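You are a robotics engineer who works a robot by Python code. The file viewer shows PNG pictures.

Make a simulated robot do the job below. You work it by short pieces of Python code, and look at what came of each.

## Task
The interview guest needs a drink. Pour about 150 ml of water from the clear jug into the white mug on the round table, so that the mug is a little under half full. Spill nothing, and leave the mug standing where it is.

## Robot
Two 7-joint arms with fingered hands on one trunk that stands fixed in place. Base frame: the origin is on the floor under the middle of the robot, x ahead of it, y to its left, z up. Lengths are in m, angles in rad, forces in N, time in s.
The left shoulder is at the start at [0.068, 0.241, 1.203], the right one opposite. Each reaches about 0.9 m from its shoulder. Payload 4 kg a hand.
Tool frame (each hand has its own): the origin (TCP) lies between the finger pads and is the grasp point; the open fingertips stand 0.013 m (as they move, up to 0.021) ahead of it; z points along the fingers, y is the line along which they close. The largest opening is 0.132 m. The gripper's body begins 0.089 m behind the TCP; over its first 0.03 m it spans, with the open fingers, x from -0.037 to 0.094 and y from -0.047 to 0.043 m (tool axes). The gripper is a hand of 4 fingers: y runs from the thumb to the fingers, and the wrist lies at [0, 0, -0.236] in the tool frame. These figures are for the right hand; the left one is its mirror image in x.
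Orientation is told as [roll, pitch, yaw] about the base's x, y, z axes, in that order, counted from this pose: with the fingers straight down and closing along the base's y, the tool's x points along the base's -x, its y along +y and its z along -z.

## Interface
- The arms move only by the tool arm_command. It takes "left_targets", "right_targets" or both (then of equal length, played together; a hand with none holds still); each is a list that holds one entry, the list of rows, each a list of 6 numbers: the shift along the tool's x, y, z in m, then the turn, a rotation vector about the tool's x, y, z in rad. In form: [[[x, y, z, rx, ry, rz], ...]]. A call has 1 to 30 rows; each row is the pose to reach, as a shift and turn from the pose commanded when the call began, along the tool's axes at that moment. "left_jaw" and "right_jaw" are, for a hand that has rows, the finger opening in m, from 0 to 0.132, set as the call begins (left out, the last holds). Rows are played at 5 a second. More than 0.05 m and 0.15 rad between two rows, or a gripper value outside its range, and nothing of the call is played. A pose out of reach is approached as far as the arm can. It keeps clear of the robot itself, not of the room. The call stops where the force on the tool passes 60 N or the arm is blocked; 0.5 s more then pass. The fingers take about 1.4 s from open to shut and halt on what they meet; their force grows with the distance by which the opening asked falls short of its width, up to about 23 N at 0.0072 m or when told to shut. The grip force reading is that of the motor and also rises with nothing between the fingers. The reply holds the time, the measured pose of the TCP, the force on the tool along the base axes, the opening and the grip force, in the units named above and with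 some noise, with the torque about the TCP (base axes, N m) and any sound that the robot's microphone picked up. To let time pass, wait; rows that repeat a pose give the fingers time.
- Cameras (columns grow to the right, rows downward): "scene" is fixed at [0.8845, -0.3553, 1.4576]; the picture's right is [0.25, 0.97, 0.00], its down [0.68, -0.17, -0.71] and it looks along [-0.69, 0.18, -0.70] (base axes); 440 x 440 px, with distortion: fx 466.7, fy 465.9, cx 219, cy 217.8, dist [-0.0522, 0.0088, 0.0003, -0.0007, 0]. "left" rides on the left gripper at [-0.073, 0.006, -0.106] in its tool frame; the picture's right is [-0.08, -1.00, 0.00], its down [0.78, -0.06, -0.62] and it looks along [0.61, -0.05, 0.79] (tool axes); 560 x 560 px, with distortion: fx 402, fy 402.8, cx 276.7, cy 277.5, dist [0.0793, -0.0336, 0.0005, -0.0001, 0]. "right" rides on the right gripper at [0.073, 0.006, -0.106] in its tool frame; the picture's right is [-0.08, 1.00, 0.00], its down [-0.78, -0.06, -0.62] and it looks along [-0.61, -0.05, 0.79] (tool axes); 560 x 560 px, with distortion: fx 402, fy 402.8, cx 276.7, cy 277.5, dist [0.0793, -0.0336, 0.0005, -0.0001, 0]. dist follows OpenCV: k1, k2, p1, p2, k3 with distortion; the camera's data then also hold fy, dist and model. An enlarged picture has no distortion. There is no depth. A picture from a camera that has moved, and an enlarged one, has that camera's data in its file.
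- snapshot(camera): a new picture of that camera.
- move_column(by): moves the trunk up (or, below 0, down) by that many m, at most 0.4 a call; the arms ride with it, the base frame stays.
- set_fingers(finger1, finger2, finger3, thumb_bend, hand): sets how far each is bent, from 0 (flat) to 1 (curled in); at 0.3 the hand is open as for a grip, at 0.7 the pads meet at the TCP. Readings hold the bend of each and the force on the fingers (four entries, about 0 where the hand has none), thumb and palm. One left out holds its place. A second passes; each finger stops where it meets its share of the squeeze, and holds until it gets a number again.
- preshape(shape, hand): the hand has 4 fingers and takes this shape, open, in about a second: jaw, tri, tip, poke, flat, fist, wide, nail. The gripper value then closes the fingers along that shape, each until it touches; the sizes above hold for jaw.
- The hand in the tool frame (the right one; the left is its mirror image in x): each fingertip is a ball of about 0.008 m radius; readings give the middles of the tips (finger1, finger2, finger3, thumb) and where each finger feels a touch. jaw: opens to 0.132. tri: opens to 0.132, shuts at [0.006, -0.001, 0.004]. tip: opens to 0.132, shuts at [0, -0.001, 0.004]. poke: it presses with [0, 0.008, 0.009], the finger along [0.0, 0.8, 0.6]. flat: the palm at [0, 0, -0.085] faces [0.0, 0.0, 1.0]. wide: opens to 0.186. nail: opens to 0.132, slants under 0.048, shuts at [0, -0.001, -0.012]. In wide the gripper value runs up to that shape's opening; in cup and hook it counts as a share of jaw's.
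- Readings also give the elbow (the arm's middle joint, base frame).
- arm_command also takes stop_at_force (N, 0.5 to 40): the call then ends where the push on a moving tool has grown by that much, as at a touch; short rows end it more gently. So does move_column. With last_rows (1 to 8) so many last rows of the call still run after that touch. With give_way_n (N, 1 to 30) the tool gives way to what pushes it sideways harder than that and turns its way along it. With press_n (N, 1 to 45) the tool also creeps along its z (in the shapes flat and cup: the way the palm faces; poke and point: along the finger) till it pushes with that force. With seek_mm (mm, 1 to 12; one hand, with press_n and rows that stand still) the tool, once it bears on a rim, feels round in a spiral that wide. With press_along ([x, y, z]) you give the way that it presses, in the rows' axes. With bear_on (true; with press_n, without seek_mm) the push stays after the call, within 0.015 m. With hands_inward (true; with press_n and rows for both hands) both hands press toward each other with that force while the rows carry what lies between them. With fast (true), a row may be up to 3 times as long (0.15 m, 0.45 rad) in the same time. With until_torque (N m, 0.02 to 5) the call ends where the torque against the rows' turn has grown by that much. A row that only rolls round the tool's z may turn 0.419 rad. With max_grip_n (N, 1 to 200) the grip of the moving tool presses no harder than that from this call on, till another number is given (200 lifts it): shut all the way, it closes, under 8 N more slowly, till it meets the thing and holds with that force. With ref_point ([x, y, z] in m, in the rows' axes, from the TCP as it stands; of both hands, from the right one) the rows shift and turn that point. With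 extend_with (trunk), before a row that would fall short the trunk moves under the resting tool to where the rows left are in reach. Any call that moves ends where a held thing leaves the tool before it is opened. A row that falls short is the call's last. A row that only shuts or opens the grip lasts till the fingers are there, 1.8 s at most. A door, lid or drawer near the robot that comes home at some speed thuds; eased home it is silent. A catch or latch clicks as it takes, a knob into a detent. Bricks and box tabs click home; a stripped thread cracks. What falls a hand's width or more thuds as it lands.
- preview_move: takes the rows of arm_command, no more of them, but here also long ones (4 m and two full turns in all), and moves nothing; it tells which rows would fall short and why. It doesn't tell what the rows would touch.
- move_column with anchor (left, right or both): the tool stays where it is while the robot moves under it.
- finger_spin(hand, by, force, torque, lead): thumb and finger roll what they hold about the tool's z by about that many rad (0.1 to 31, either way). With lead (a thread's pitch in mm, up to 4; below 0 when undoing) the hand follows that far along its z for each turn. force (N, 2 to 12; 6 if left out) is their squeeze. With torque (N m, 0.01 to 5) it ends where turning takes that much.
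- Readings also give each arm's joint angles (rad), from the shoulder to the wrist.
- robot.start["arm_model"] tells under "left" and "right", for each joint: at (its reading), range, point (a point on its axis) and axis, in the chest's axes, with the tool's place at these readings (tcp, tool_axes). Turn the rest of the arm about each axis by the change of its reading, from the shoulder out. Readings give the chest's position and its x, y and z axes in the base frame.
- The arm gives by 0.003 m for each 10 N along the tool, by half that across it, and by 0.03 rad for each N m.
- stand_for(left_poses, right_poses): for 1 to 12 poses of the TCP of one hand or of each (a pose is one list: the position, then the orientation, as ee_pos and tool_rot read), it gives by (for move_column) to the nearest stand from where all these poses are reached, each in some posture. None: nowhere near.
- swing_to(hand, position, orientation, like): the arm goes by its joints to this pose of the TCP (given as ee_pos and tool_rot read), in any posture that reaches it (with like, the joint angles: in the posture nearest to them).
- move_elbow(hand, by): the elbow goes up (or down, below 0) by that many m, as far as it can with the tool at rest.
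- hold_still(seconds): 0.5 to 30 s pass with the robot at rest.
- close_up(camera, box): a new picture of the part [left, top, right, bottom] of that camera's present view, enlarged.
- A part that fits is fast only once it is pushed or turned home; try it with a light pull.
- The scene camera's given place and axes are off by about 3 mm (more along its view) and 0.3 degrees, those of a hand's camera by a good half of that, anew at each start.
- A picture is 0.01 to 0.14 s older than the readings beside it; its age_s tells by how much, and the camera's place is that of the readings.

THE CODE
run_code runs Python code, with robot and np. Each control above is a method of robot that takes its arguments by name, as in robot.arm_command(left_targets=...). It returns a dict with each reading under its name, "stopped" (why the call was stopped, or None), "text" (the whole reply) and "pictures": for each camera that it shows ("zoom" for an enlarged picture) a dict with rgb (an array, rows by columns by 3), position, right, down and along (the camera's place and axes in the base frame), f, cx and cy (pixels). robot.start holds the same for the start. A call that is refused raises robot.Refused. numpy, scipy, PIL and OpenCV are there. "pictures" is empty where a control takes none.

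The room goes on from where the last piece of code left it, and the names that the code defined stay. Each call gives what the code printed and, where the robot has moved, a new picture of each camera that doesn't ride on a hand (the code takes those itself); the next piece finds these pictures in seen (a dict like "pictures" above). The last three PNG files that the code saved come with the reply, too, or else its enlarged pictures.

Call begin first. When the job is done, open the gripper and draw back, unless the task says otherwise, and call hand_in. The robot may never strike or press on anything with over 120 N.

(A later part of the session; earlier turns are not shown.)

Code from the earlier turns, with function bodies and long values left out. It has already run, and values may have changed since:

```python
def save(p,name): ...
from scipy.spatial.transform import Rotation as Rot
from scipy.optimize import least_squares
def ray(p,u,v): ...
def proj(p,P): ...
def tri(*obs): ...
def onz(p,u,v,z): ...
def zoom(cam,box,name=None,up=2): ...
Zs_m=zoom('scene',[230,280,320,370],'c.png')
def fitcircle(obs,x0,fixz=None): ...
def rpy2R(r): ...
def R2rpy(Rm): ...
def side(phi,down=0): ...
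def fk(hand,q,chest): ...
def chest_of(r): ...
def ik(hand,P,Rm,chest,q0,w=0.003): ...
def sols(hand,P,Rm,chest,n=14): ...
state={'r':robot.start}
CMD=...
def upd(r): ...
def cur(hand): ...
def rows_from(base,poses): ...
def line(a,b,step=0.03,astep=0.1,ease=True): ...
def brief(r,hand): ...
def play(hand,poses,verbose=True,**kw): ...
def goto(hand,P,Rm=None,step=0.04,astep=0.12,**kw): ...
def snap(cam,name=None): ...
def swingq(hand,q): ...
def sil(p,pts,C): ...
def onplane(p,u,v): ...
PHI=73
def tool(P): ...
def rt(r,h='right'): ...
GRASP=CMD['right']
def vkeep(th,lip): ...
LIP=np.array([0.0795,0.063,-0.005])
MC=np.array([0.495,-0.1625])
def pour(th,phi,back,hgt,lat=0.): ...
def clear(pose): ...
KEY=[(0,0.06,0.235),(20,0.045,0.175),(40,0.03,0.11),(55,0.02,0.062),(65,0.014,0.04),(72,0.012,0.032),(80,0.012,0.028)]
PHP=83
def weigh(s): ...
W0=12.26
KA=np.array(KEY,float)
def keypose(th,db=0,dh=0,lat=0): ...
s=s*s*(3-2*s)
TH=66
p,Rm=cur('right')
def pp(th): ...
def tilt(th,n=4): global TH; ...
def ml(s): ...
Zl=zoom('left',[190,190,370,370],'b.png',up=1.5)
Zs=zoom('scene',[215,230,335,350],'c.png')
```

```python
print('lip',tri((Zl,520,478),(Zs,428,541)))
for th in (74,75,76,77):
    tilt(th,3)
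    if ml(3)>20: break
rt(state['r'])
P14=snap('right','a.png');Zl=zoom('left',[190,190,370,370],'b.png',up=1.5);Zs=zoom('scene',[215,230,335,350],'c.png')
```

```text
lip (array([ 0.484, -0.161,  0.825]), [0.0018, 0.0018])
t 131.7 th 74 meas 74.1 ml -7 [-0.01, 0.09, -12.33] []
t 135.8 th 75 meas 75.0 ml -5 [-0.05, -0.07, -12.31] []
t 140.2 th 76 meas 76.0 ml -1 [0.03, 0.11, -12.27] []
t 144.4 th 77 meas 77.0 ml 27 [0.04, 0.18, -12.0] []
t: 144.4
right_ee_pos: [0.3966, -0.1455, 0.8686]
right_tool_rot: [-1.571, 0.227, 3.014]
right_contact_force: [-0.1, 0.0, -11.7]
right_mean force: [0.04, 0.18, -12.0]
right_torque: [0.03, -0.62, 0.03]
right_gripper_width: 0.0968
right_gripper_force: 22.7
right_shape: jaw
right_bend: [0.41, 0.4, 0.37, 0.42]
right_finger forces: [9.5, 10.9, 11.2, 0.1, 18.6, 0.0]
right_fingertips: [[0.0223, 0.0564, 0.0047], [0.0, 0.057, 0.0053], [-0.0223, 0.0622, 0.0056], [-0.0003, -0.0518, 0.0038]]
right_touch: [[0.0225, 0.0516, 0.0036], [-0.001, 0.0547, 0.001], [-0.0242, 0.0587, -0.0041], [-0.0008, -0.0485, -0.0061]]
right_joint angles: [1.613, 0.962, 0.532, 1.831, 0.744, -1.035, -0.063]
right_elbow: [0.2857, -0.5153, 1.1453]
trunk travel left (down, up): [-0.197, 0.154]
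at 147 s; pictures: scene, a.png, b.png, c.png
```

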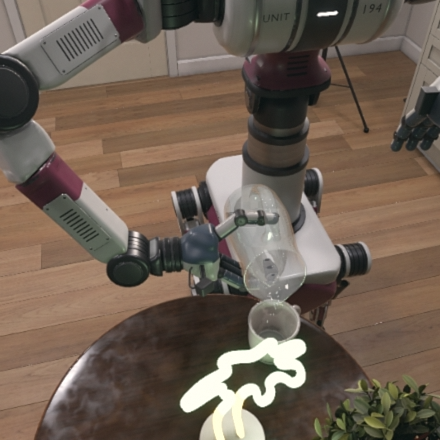

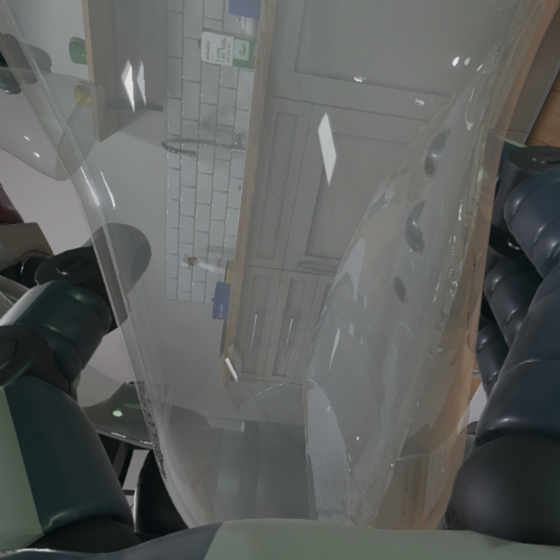

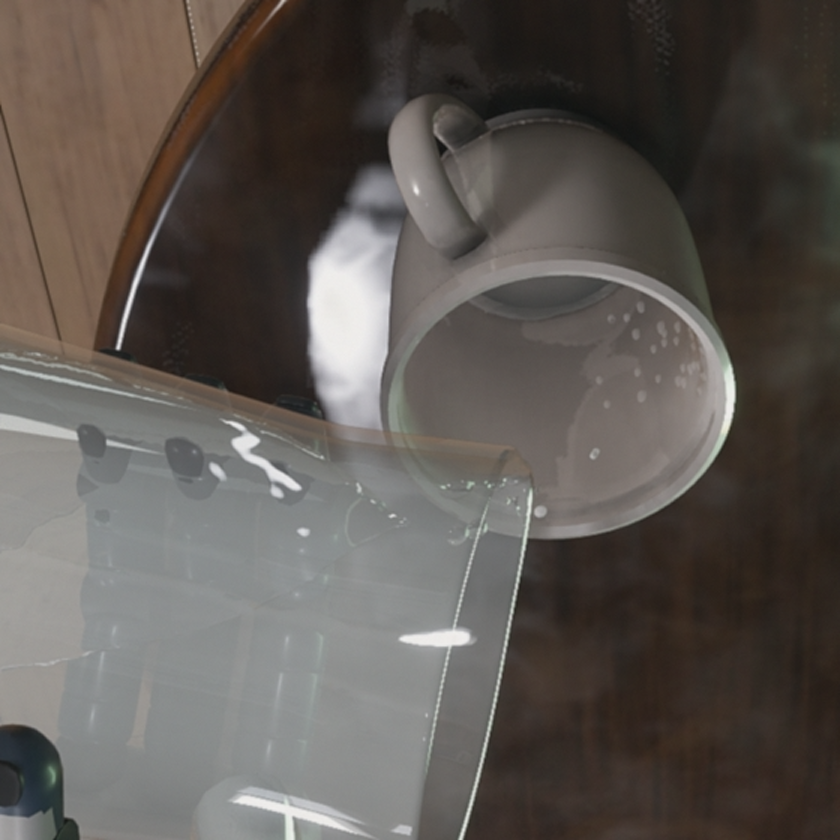

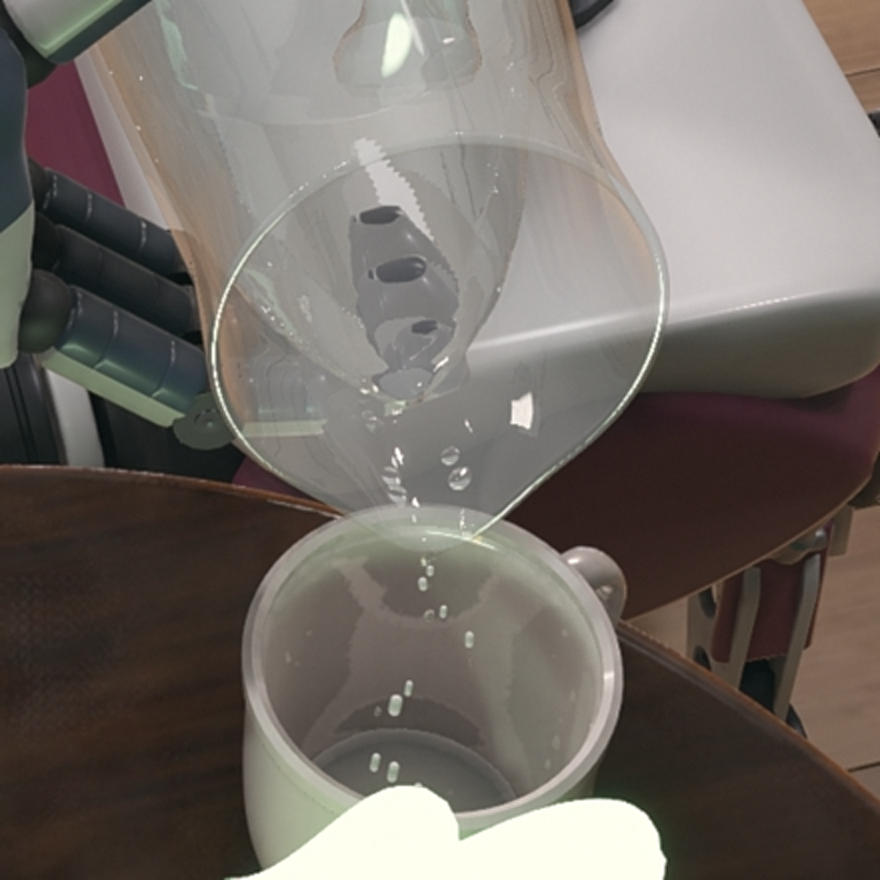

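```python
def pp(th): return pour(th,PHP,0.013,np.interp(th,[66,72,80],[0.040,0.031,0.027]))
tilt(77.3,4);m=ml(3)
for th in (78,78.6):
    if m>90: break
    tilt(th,3);m=ml(3)
Zl=zoom('left',[230,210,370,350],'b.png',up=1.5);Zs=zoom('scene',[215,230,335,350],'c.png')
```

```text
t 155.0 th 77.3 meas 77.5 ml 20 [0.07, 0.0, -12.06] []
t 159.5 th 78 meas 78.1 ml 21 [0.19, 0.01, -12.05] []
t 164.0 th 78.6 meas 78.5 ml 51 [-0.04, 0.18, -11.76] []
at 166 s; pictures: scene, b.png, c.png
```

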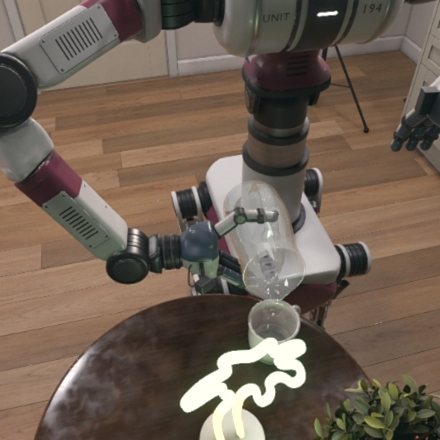

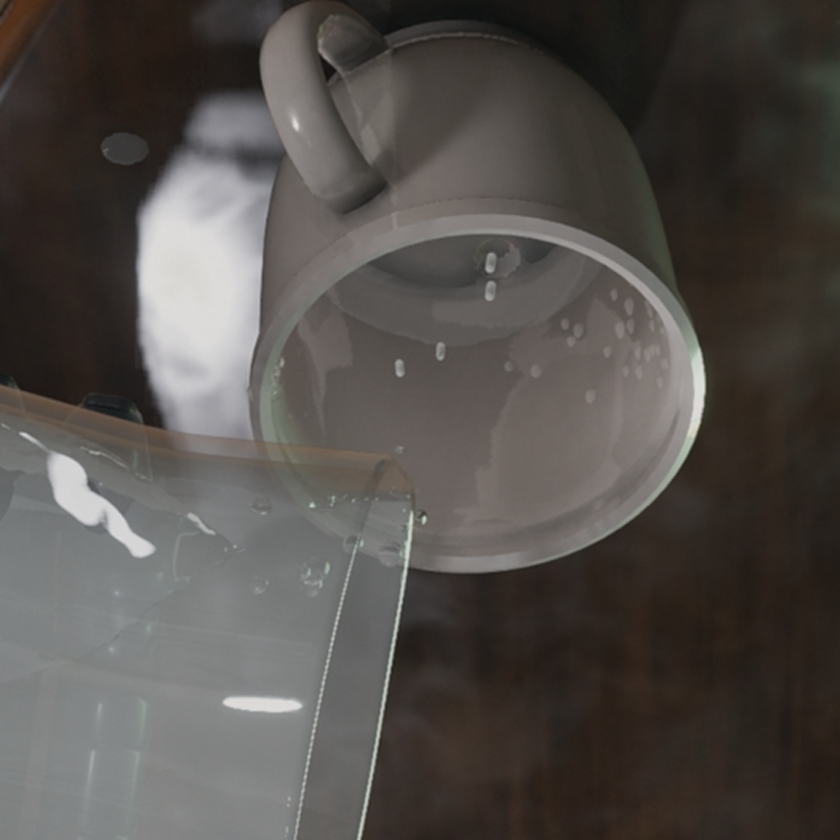

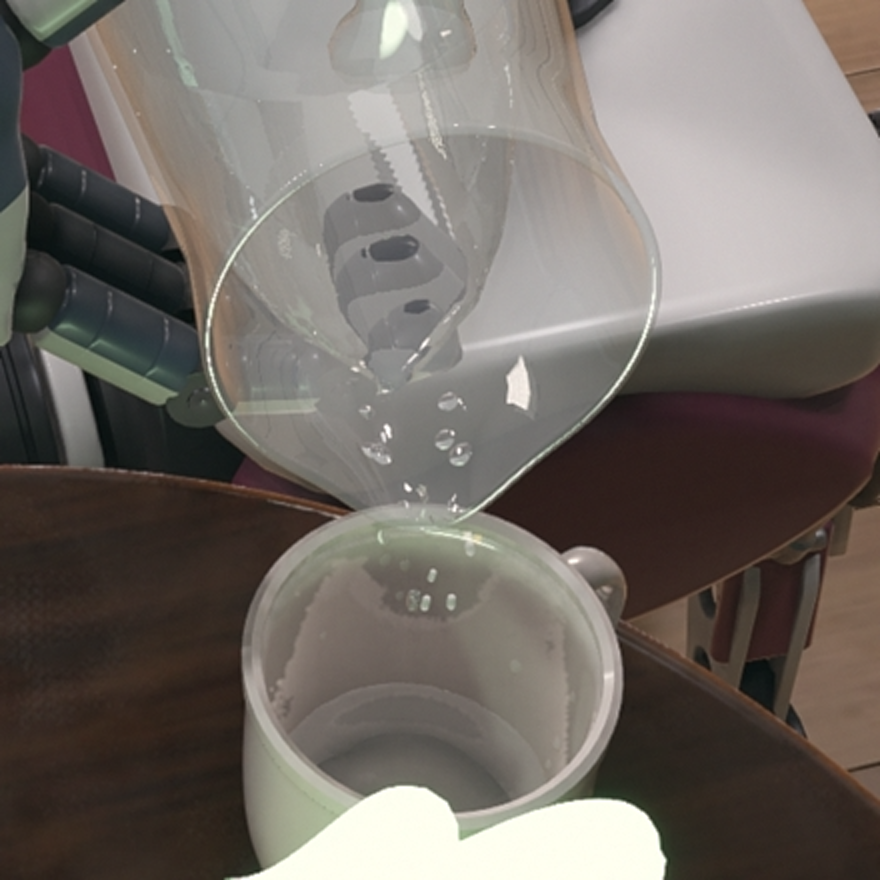

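```python
print('drop',onz(Zl,125,148,0.70),np.linalg.norm(onz(Zl,101,148,0.70)-onz(Zl,149,148,0.70)))
# mug inner profile (height, radius), estimated
MH=np.array([0.706,0.712,0.722,0.74,0.76,0.797]);MR=np.array([0.025,0.030,0.034,0.0368,0.0378,0.038])
def mvol(z):
    zz=np.linspace(MH[0],z,200);return np.trapezoid(np.pi*np.interp(zz,MH,MR)**2,zz)*1e6
def level(p,pts):
    f=lambda z:[np.linalg.norm(onz(p,u,v,z[0])[:2]-MC)-np.interp(z[0],MH,MR) for u,v in pts]
    s=least_squares(f,[0.73]);return s.x[0].round(4),round(mvol(s.x[0])),np.abs(s.fun).max().round(4)
print('cap',mvol(.797),level(Zs,[(290,735),(340,697),(410,683),(480,698),(535,750)]),level(Zl,[(335,298),(390,330),(450,341),(530,325),(580,280)]))
print(fitcircle([(Zs,[(290,735),(340,697),(410,683),(480,698),(535,750)]),(Zl,[(335,298),(390,330),(450,341),(530,325),(580,280)])],[.495,-.163,.73,.035]))
def pp(th): return pour(th,PHP,0.008,np.interp(th,[66,72,80,83],[0.040,0.031,0.025,0.023]))
tilt(80.3,8)
Zl1=zoom('left',[200,190,380,370],'a.png',up=1.5)
m=ml(3)
Zl=zoom('left',[200,190,380,370],'b.png',up=1.5);Zs=zoom('scene',[215,230,335,350],'c.png')
```

```text
drop [ 0.424 -0.159  0.7  ] 0.010631889976315312
cap 371.79627304262004 (np.float64(0.7324), 86, np.float64(0.0014)) (np.float64(0.7285), 71, np.float64(0.0013))
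(array([ 0.494, -0.161,  0.733,  0.034]), np.float64(0.0009))
t 175.7 th 80.3 meas 80.4 ml 76 [-0.16, -0.05, -11.51] []
at 178 s; pictures: scene, a.png, b.png, c.png
```

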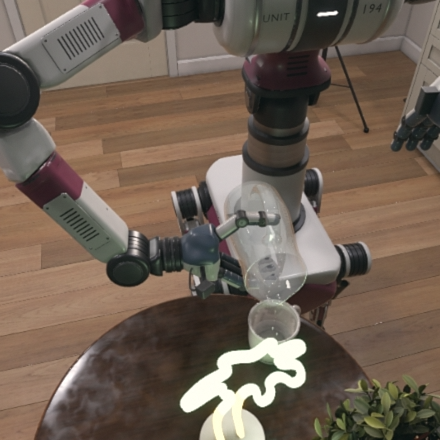

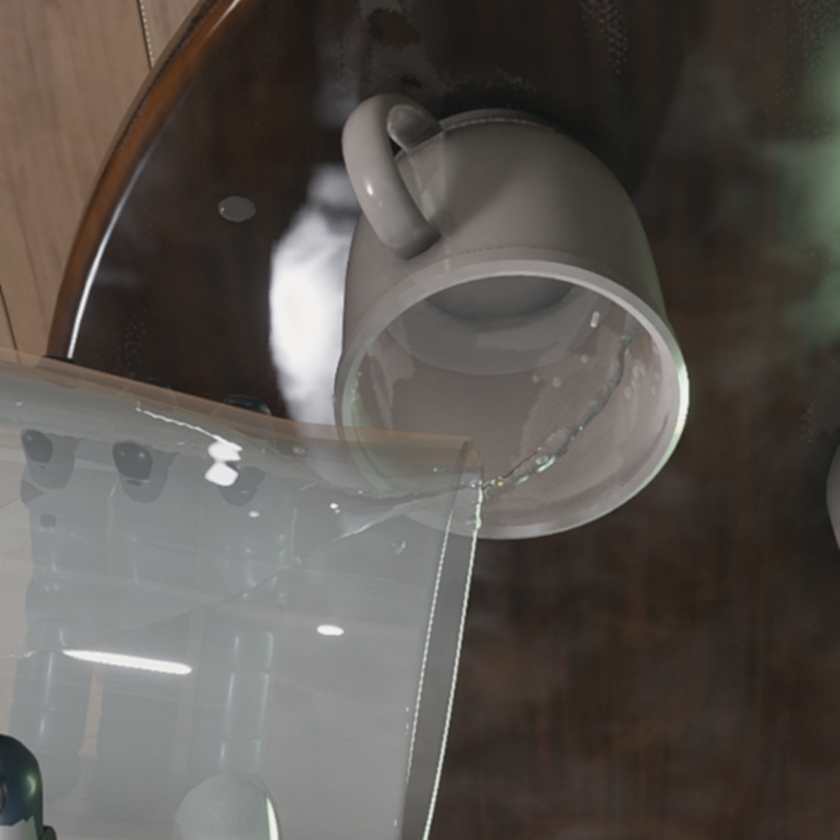

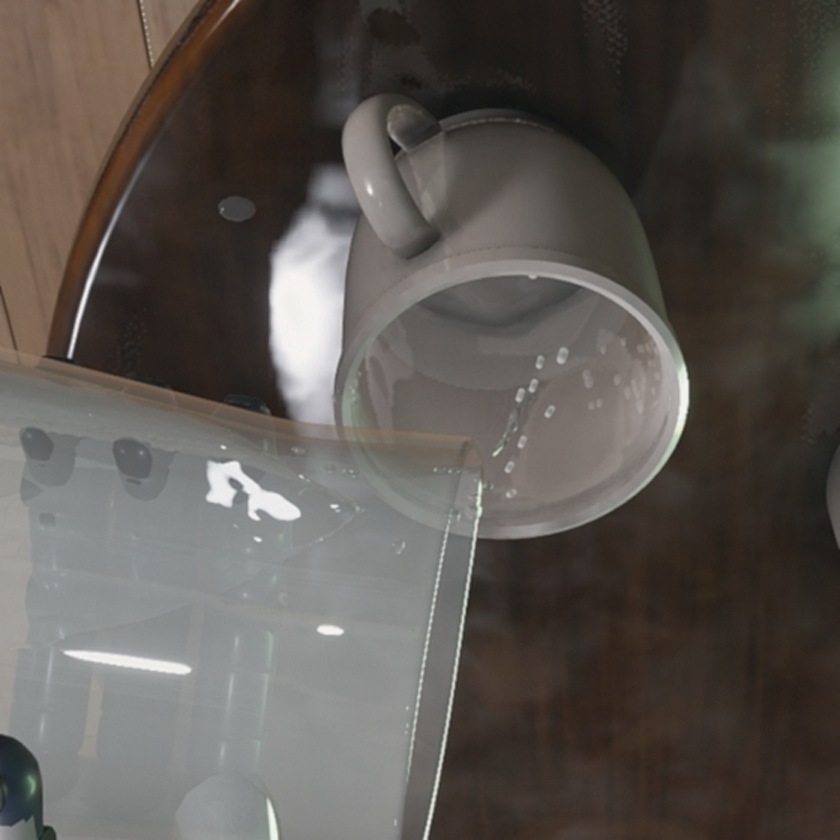

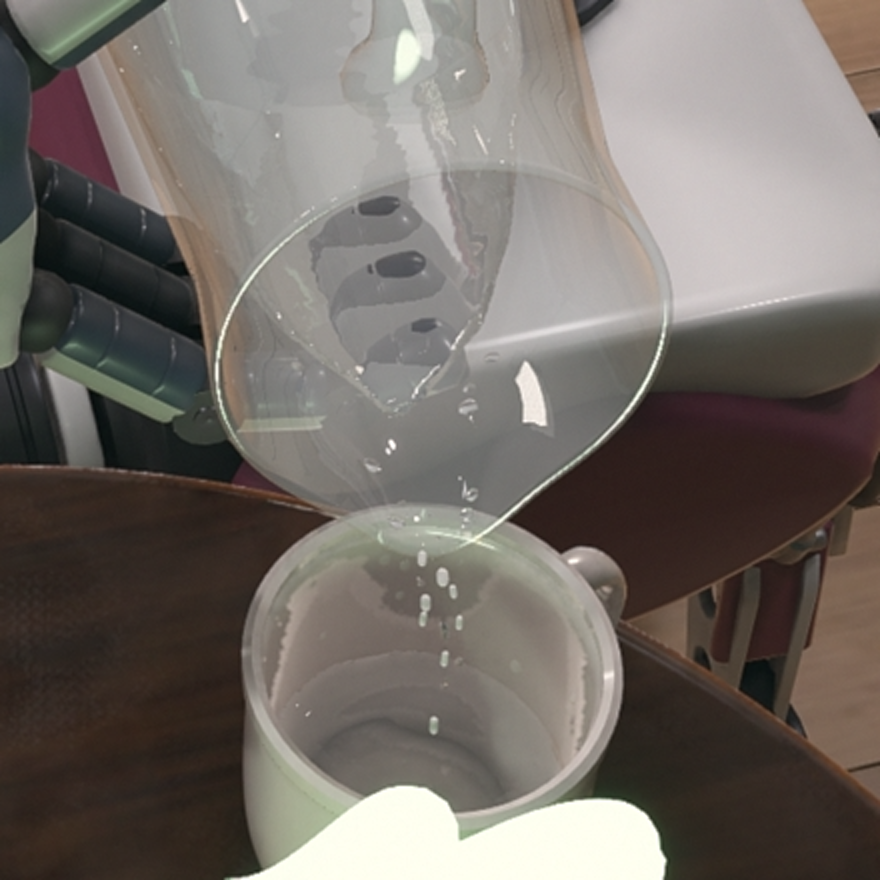

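```python
m=ml(8)
Zl=zoom('left',[255,215,365,325],'b.png',up=1.5);Zs=zoom('scene',[235,285,315,365],'c.png')
```

```text
t 189.0 th 80.3 meas 80.5 ml 113 [0.01, -0.01, -11.15] []
at 189 s; pictures: scene, b.png, c.png
```

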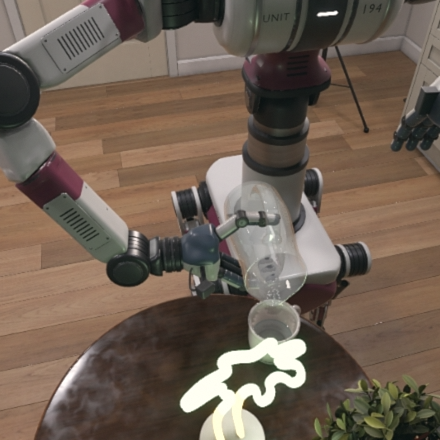

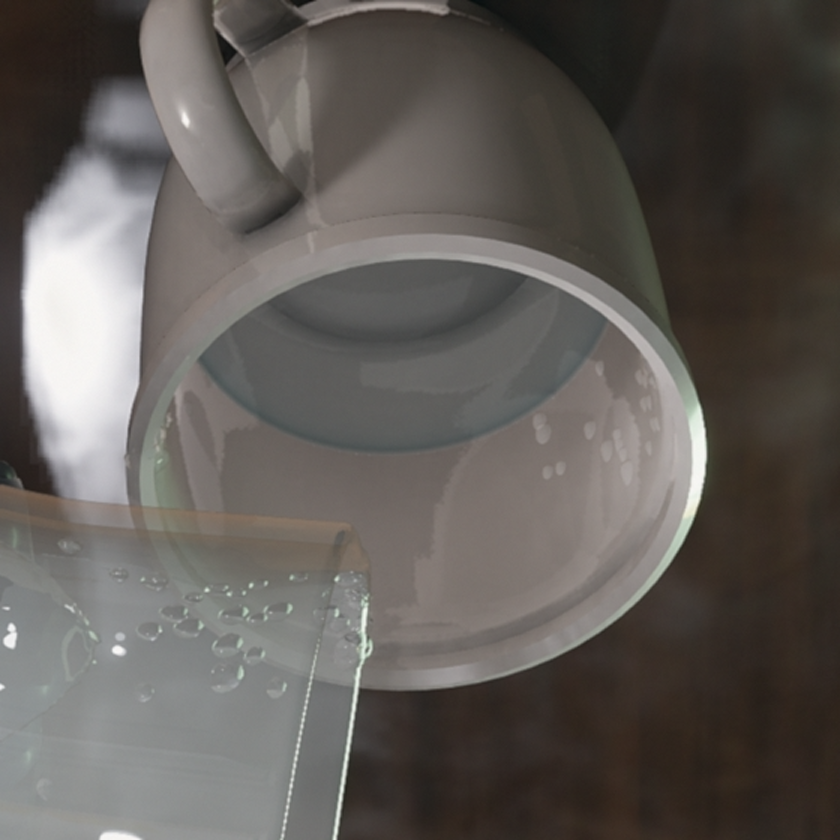

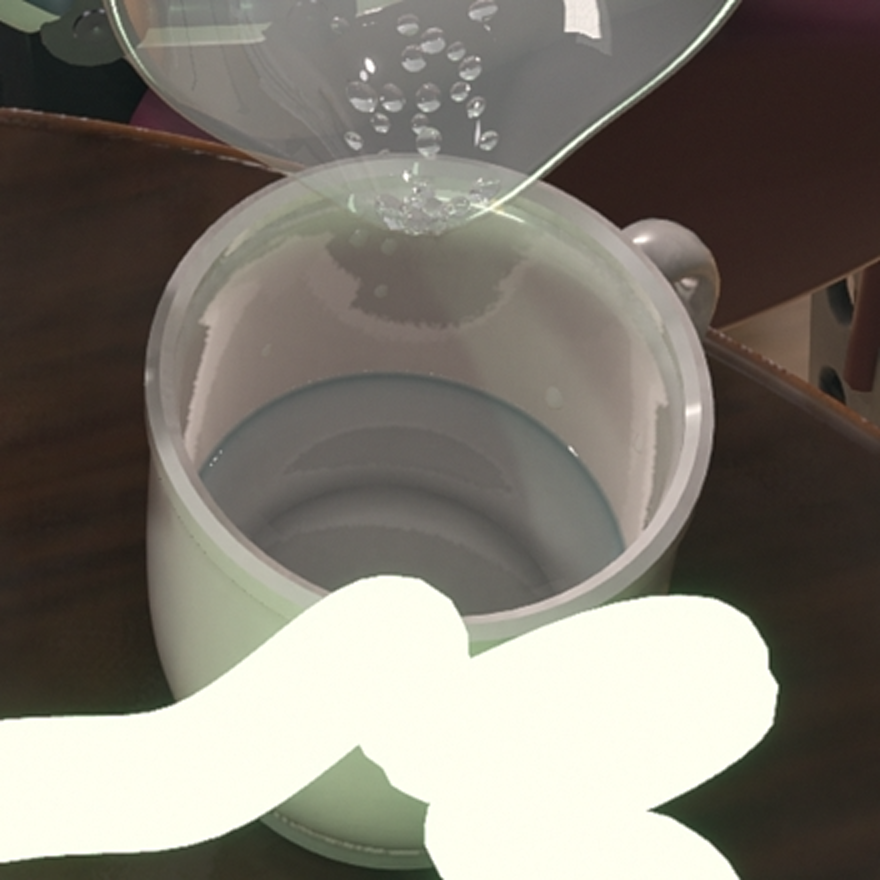

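```python
def own(p,rim,wl,zr=0.797):
    c,e=fitcircle([(p,rim)],[.495,-.163,zr,.043],fixz=zr)
    f=lambda x:[np.linalg.norm(onz(p,u,v,x[0])[:2]-c[:2])-x[1] for u,v in wl]
    s=least_squares(f,[.74,.036])
    f2=lambda x:[np.linalg.norm(onz(p,u,v,x[0])[:2]-c[:2])-np.interp(x[0],MH,MR) for u,v in wl]
    s2=least_squares(f2,[.74])
    return c,e,s.x.round(4),s2.x.round(4),round(mvol(s2.x[0]))
rimS=[(146,385),(165,290),(250,195),(400,154),(540,178),(650,255),(705,350),(714,420),(690,510),(620,590),(180,510),(250,580)]
rimL=[(127,470),(160,590),(260,665),(410,691),(560,660),(670,565),(706,450),(665,330),(560,255),(420,233),(290,262),(180,350)]
print(own(Zs,rimS,[(203,475),(250,420),(320,383),(390,373),(470,387),(550,432),(600,490),(622,540)]))
print(own(Zl,rimL,[(202,362),(250,412),(320,444),(390,453),(470,440),(550,398),(604,325)]))
print(fitcircle([(Zs,[(203,475),(250,420),(320,383),(390,373),(470,387),(550,432),(600,490),(622,540)]),(Zl,[(202,362),(250,412),(320,444),(390,453),(470,440),(550,398),(604,325)])],[.495,-.163,.74,.036]))
print('floor',own(Zs_m,[(177,385),(200,290),(290,210),(400,184),(520,200),(620,270),(672,350),(683,430),(650,520),(570,585),(200,480),(260,555)],[(287,540),(330,513),(390,505),(450,515),(500,545),(525,580)]))
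for i in range(3): ml(10)
```

```text
(array([ 0.495, -0.162,  0.795,  0.043]), np.float64(0.0008), array([0.747, 0.035]), array([0.743]), 132)
(array([ 0.495, -0.162,  0.797,  0.043]), np.float64(0.0011), array([0.745, 0.035]), array([0.743]), 130)
(array([ 0.495, -0.162,  0.747,  0.035]), np.float64(0.0004))
floor (array([ 0.494, -0.162,  0.797,  0.043]), np.float64(0.0008), array([0.718, 0.027]), array([0.712]), 14)
t 199.0 th 80.3 meas 80.5 ml 112 [0.02, -0.06, -11.16] []
t 209.0 th 80.3 meas 80.5 ml 111 [-0.03, -0.05, -11.17] []
t 219.0 th 80.3 meas 80.5 ml 110 [0.1, 0.05, -11.18] []
at 219 s; pictures: scene
```

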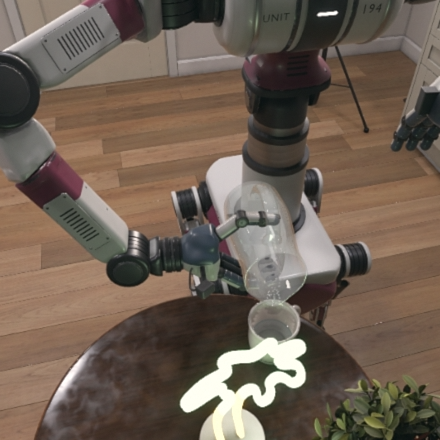

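```python
tilt(81.55,6)
m=ml(3);m=ml(5)
if m<165:
    m=ml(10);m=ml(10)
else: tilt(76,5)
Zl=zoom('left',[255,215,365,325],'b.png',up=1.5);Zs=zoom('scene',[235,285,315,365],'c.png');Zl2=zoom('left',[190,170,390,370],'a.png',up=1.5)
```

```text
t 224.1 th 81.55 meas 81.7 ml 133 [-0.14, 0.1, -10.96] []
t 229.3 th 81.55 meas 81.7 ml 134 [0.06, 0.03, -10.95] []
t 239.7 th 81.55 meas 81.7 ml 139 [0.04, 0.04, -10.9] []
t 249.7 th 81.55 meas 81.7 ml 139 [-0.08, -0.04, -10.9] []
at 250 s; pictures: scene, b.png, c.png, a.png
```

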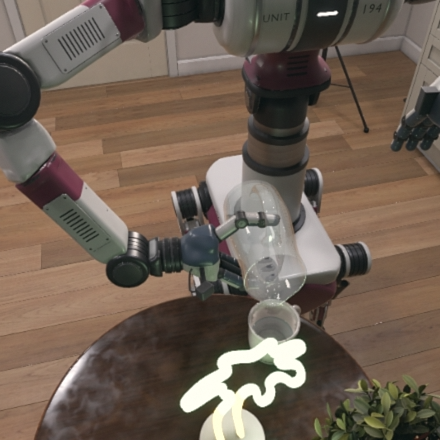

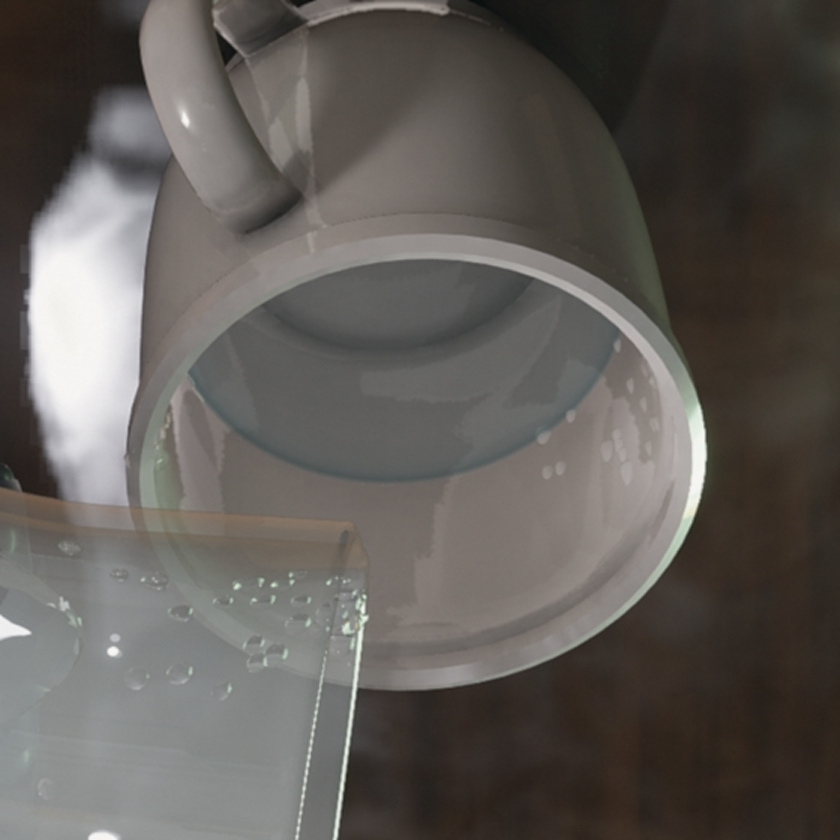

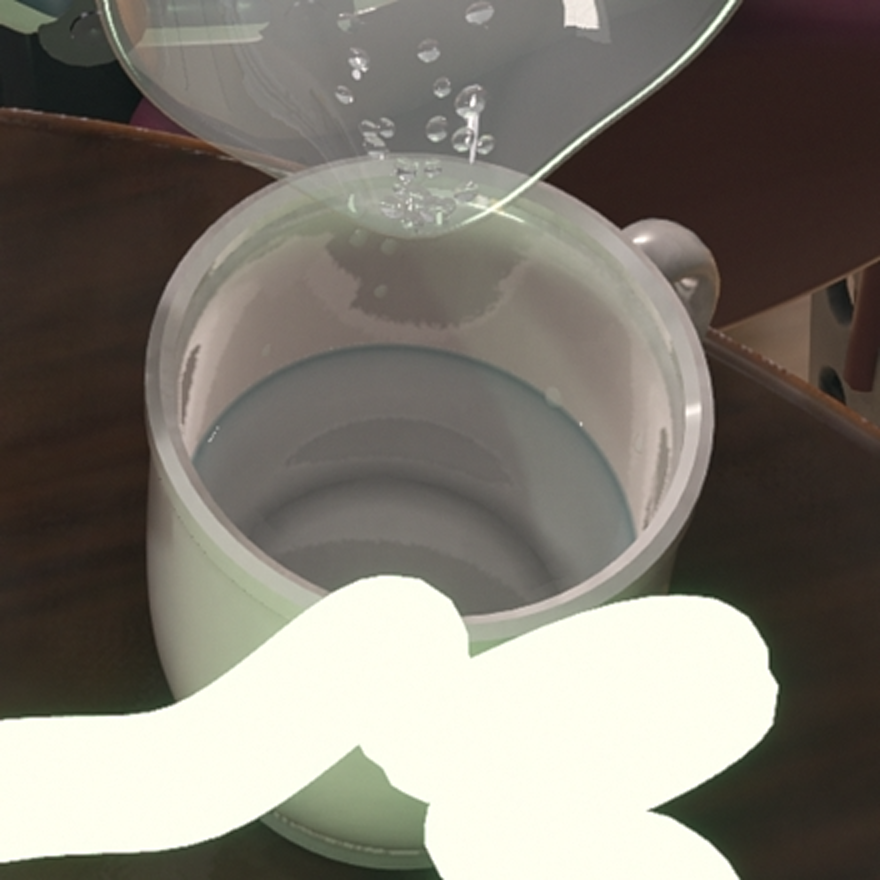

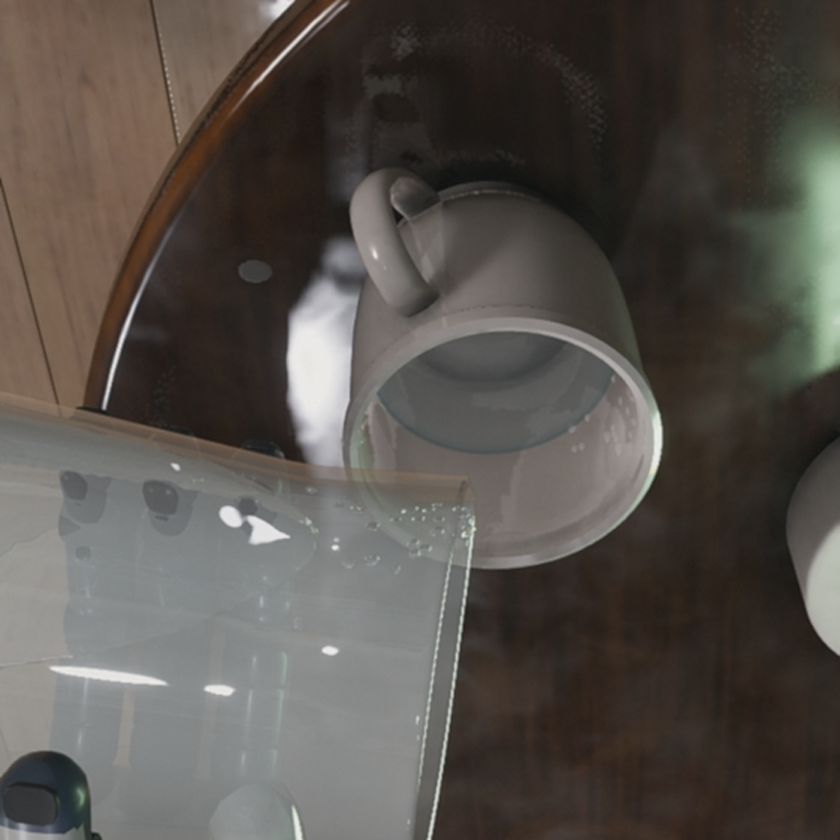

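```python
print(fitcircle([(Zs,[(197,458),(250,389),(320,354),(390,344),(470,357),(550,398),(605,463),(634,535)]),(Zl,[(190,378),(250,441),(320,473),(390,482),(470,470),(550,430),(614,340)])],[.495,-.163,.74,.036]))
W0=12.275
tilt(81.95,3)
m=ml(5);m=ml(10);m=ml(10)
Zl=zoom('left',[255,215,365,325],'b.png',up=1.5);Zs=zoom('scene',[235,285,315,365],'c.png')
```

```text
(array([ 0.495, -0.162,  0.754,  0.036]), np.float64(0.0006))
t 255.7 th 81.95 meas 81.9 ml 149 [0.14, 0.0, -10.81] []
t 266.0 th 81.95 meas 81.9 ml 151 [0.0, -0.04, -10.79] []
t 276.3 th 81.95 meas 81.9 ml 161 [-0.1, 0.06, -10.7] []
at 276 s; pictures: scene, b.png, c.png
```

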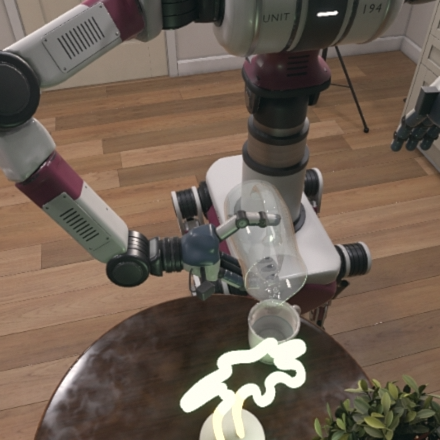

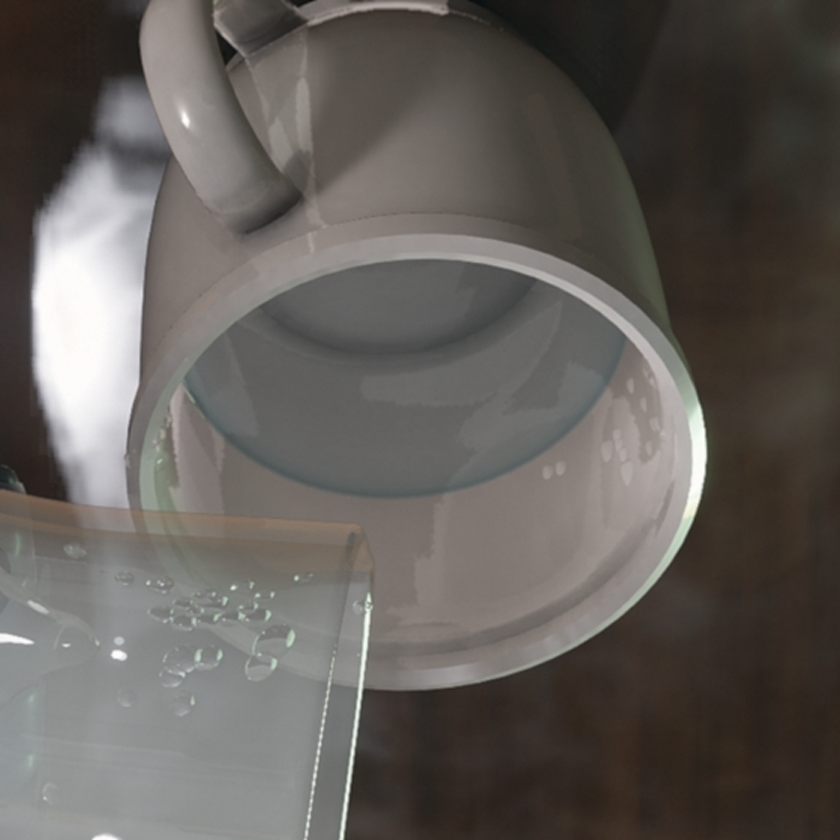

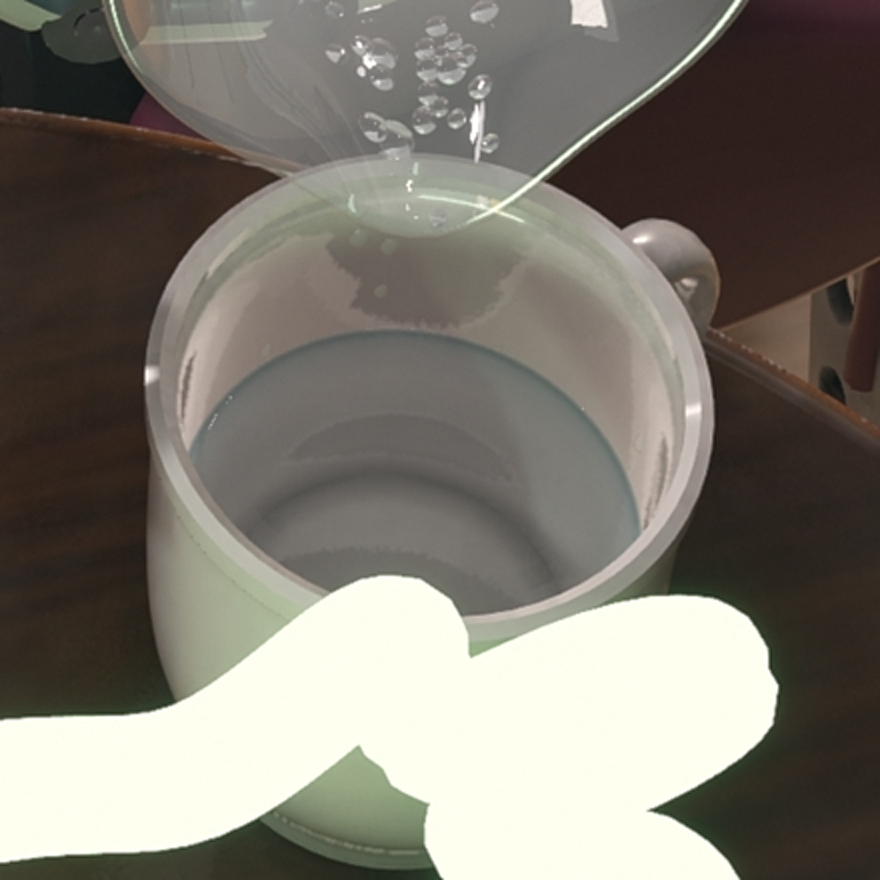

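```python
s=np.linspace(0,1,21)[1:];s=s*s*(3-2*s)
r=play('right',[pp(81.95-15.95*x) for x in s]);TH=66
ml(2)
s=np.linspace(0,1,16)[1:];s=s*s*(3-2*s)
r=play('right',[pour(66-16*x,PHP,0.008+0.002*x,0.040+0.048*x) for x in s]);TH=50
ml(2)
s=np.linspace(0,1,31)[1:];s=s*s*(3-2*s)
r=play('right',[keypose(50*(1-x),dh=0.01*(1-x),db=-0.0133*(1-x)) for x in s]);TH=0
ml(10);ml(10);rt(state['r'])
P15=snap('right','a.png');Zl=zoom('left',[60,150,420,510],'b.png',up=1.5);Zs=zoom('scene',[190,130,350,370],'c.png')
```

```text
t 280.6 stopped None pos [0.3912, -0.1458, 0.8614] z [ 0.12   0.993 -0.003] F [0.8, -0.4, -10.6] T [0.05, -0.56, -0.02] w 0.0968 q [1.574, 0.977, 0.562, 1.831, 0.717, -1.019, -0.255] elb [0.2785, -0.5188, 1.1386]
t 282.6 th 66 meas 66.2 ml 157 [-0.03, -0.02, -10.73] []
t 285.7 stopped None pos [0.3862, -0.1435, 0.8824] z [ 0.12   0.993 -0.002] F [0.6, -0.7, -10.9] T [0.03, -0.5, -0.01] w 0.0968 q [1.602, 1.047, 0.602, 1.901, 0.654, -0.958, -0.475] elb [0.2608, -0.5284, 1.1439]
t 287.7 th 50 meas 50.2 ml 166 [0.06, 0.05, -10.65] []
t 293.8 stopped None pos [0.3745, -0.1429, 0.9528] z [0.122 0.993 0.001] F [-0.8, 0.0, -10.4] T [0.05, -0.15, -0.01] w 0.0965 q [1.696, 1.274, 0.733, 2.107, 0.435, -0.794, -1.082] elb [0.1946, -0.5666, 1.1636]
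t 303.8 th 0 meas 0.3 ml 159 [0.05, 0.08, -10.72] []
t 313.8 th 0 meas 0.2 ml 169 [0.0, 0.06, -10.62] []
t: 313.8
right_ee_pos: [0.3743, -0.1428, 0.9528]
right_tool_rot: [-1.804, 1.567, 2.788]
right_contact_force: [-0.5, 0.9, -11.0]
right_mean force: [0.0, 0.06, -10.62]
right_torque: [0.09, -0.1, 0.01]
right_gripper_width: 0.0953
right_gripper_force: 22.7
right_shape: jaw
right_bend: [0.41, 0.4, 0.38, 0.42]
right_finger forces: [7.6, 7.7, 8.9, 0.0, 23.8, 0.0]
right_fingertips: [[0.0236, 0.0548, 0.0055], [0.0, 0.0565, 0.0051], [-0.0227, 0.0614, 0.0049], [-0.0008, -0.0529, 0.0043]]
right_touch: [[0.0222, 0.0504, 0.0032], [-0.0001, 0.0531, 0.002], [-0.0241, 0.0575, -0.003], [-0.0013, -0.0494, -0.0067]]
right_joint angles: [1.695, 1.274, 0.733, 2.107, 0.435, -0.794, -1.082]
right_elbow: [0.1946, -0.5666, 1.1636]
trunk travel left (down, up): [-0.197, 0.154]
at 314 s; pictures: scene, a.png, b.png, c.png
```

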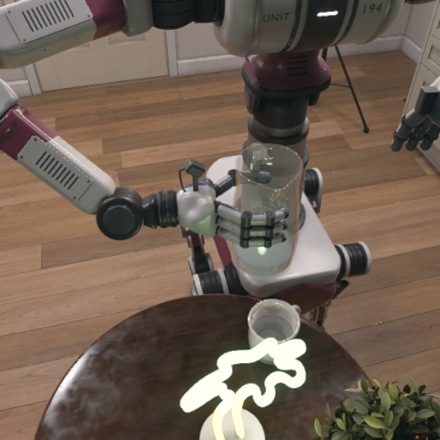

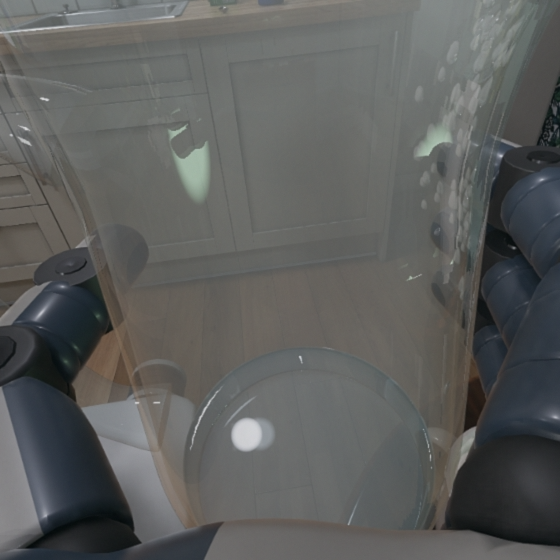

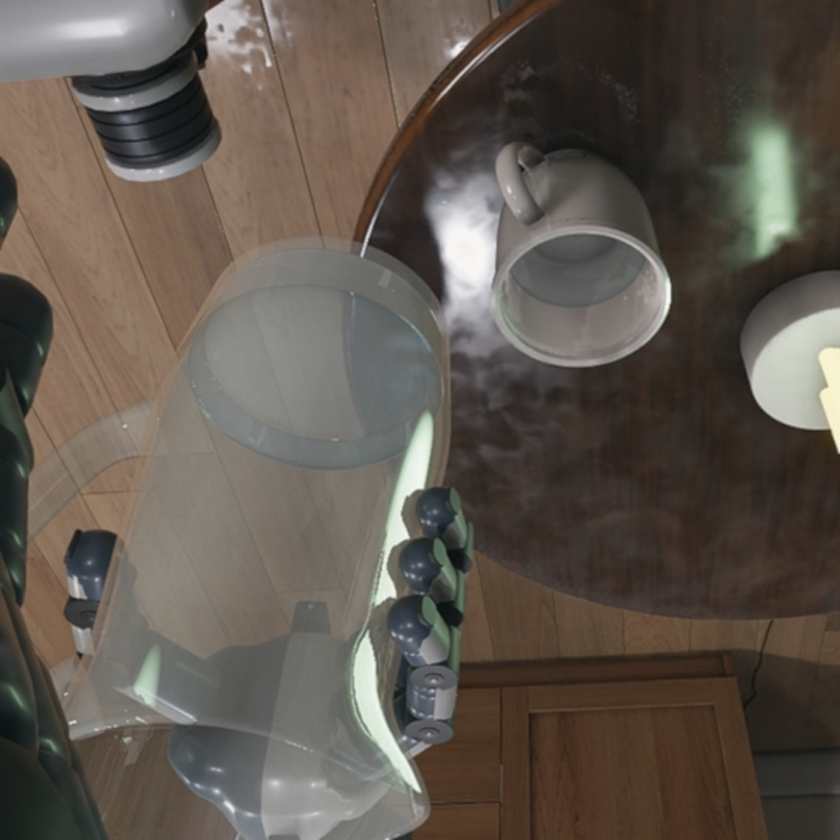

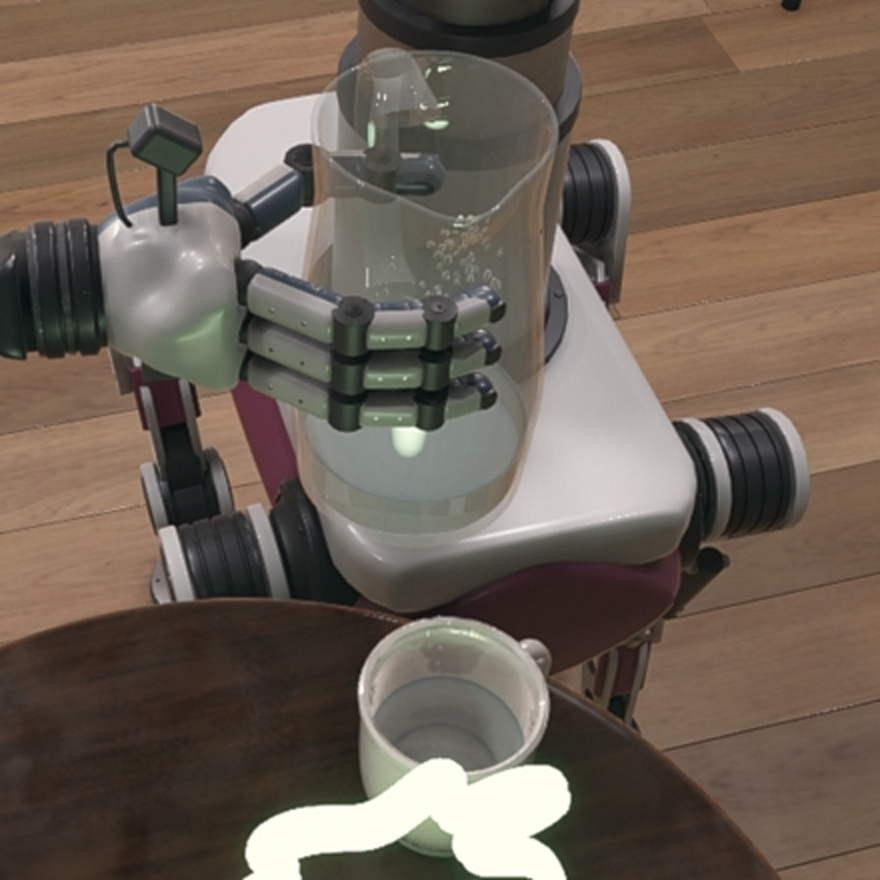

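```python
r=goto('right',[0.435,-0.33,0.955],side(PHI),step=0.015,astep=0.03)
r=goto('right',[GRASP[0][0]-0.002,GRASP[0][1],0.90],step=0.012)
r=upd(robot.move_column(by=-0.1,anchor='both'));brief(r,'right');print(r['chest position'],CMD['right'][0])
r=goto('right',[GRASP[0][0]-0.002,GRASP[0][1],0.845],step=0.01)
Za=zoom('scene',[60,240,220,400],'a.png');Zb=zoom('left',[190,310,390,510],'c.png',up=1.5)
```

```text
t 318.1 stopped None pos [0.4353, -0.3302, 0.9535] z [0.288 0.958 0.001] F [-0.5, 0.7, -10.8] T [0.09, -0.08, 0.0] w 0.0954 q [1.838, 1.47, 0.668, 1.681, 0.293, -1.192, -0.806] elb [0.133, -0.5813, 1.1685]
t 320.5 stopped None pos [0.4702, -0.3603, 0.8998] z [0.288 0.958 0.001] F [0.4, 0.9, -11.0] T [0.04, -0.07, 0.03] w 0.0955 q [1.607, 1.23, 0.67, 1.358, 0.504, -1.396, -0.96] elb [0.2079, -0.557, 1.1518]
t 322.7 stopped None pos [0.4683, -0.361, 0.9027] z [0.287 0.958 0.002] F [0.3, -0.1, -10.0] T [0.05, -0.07, -0.01] w 0.0954 q [2.073, 1.702, 0.918, 1.765, 0.07, -1.229, -0.538] elb [0.1259, -0.5834, 1.0596]
[0.1238, -0.0005, 1.0854] [ 0.469 -0.36   0.9  ]
t 324.9 stopped None pos [0.4701, -0.3615, 0.8445] z [0.289 0.957 0.001] F [-0.5, 0.6, -10.4] T [0.07, -0.1, 0.0] w 0.0954 q [2.0, 1.569, 0.773, 1.656, 0.206, -1.271, -0.773] elb [0.1658, -0.583, 1.059]
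at 325 s; pictures: scene, a.png, c.png
```

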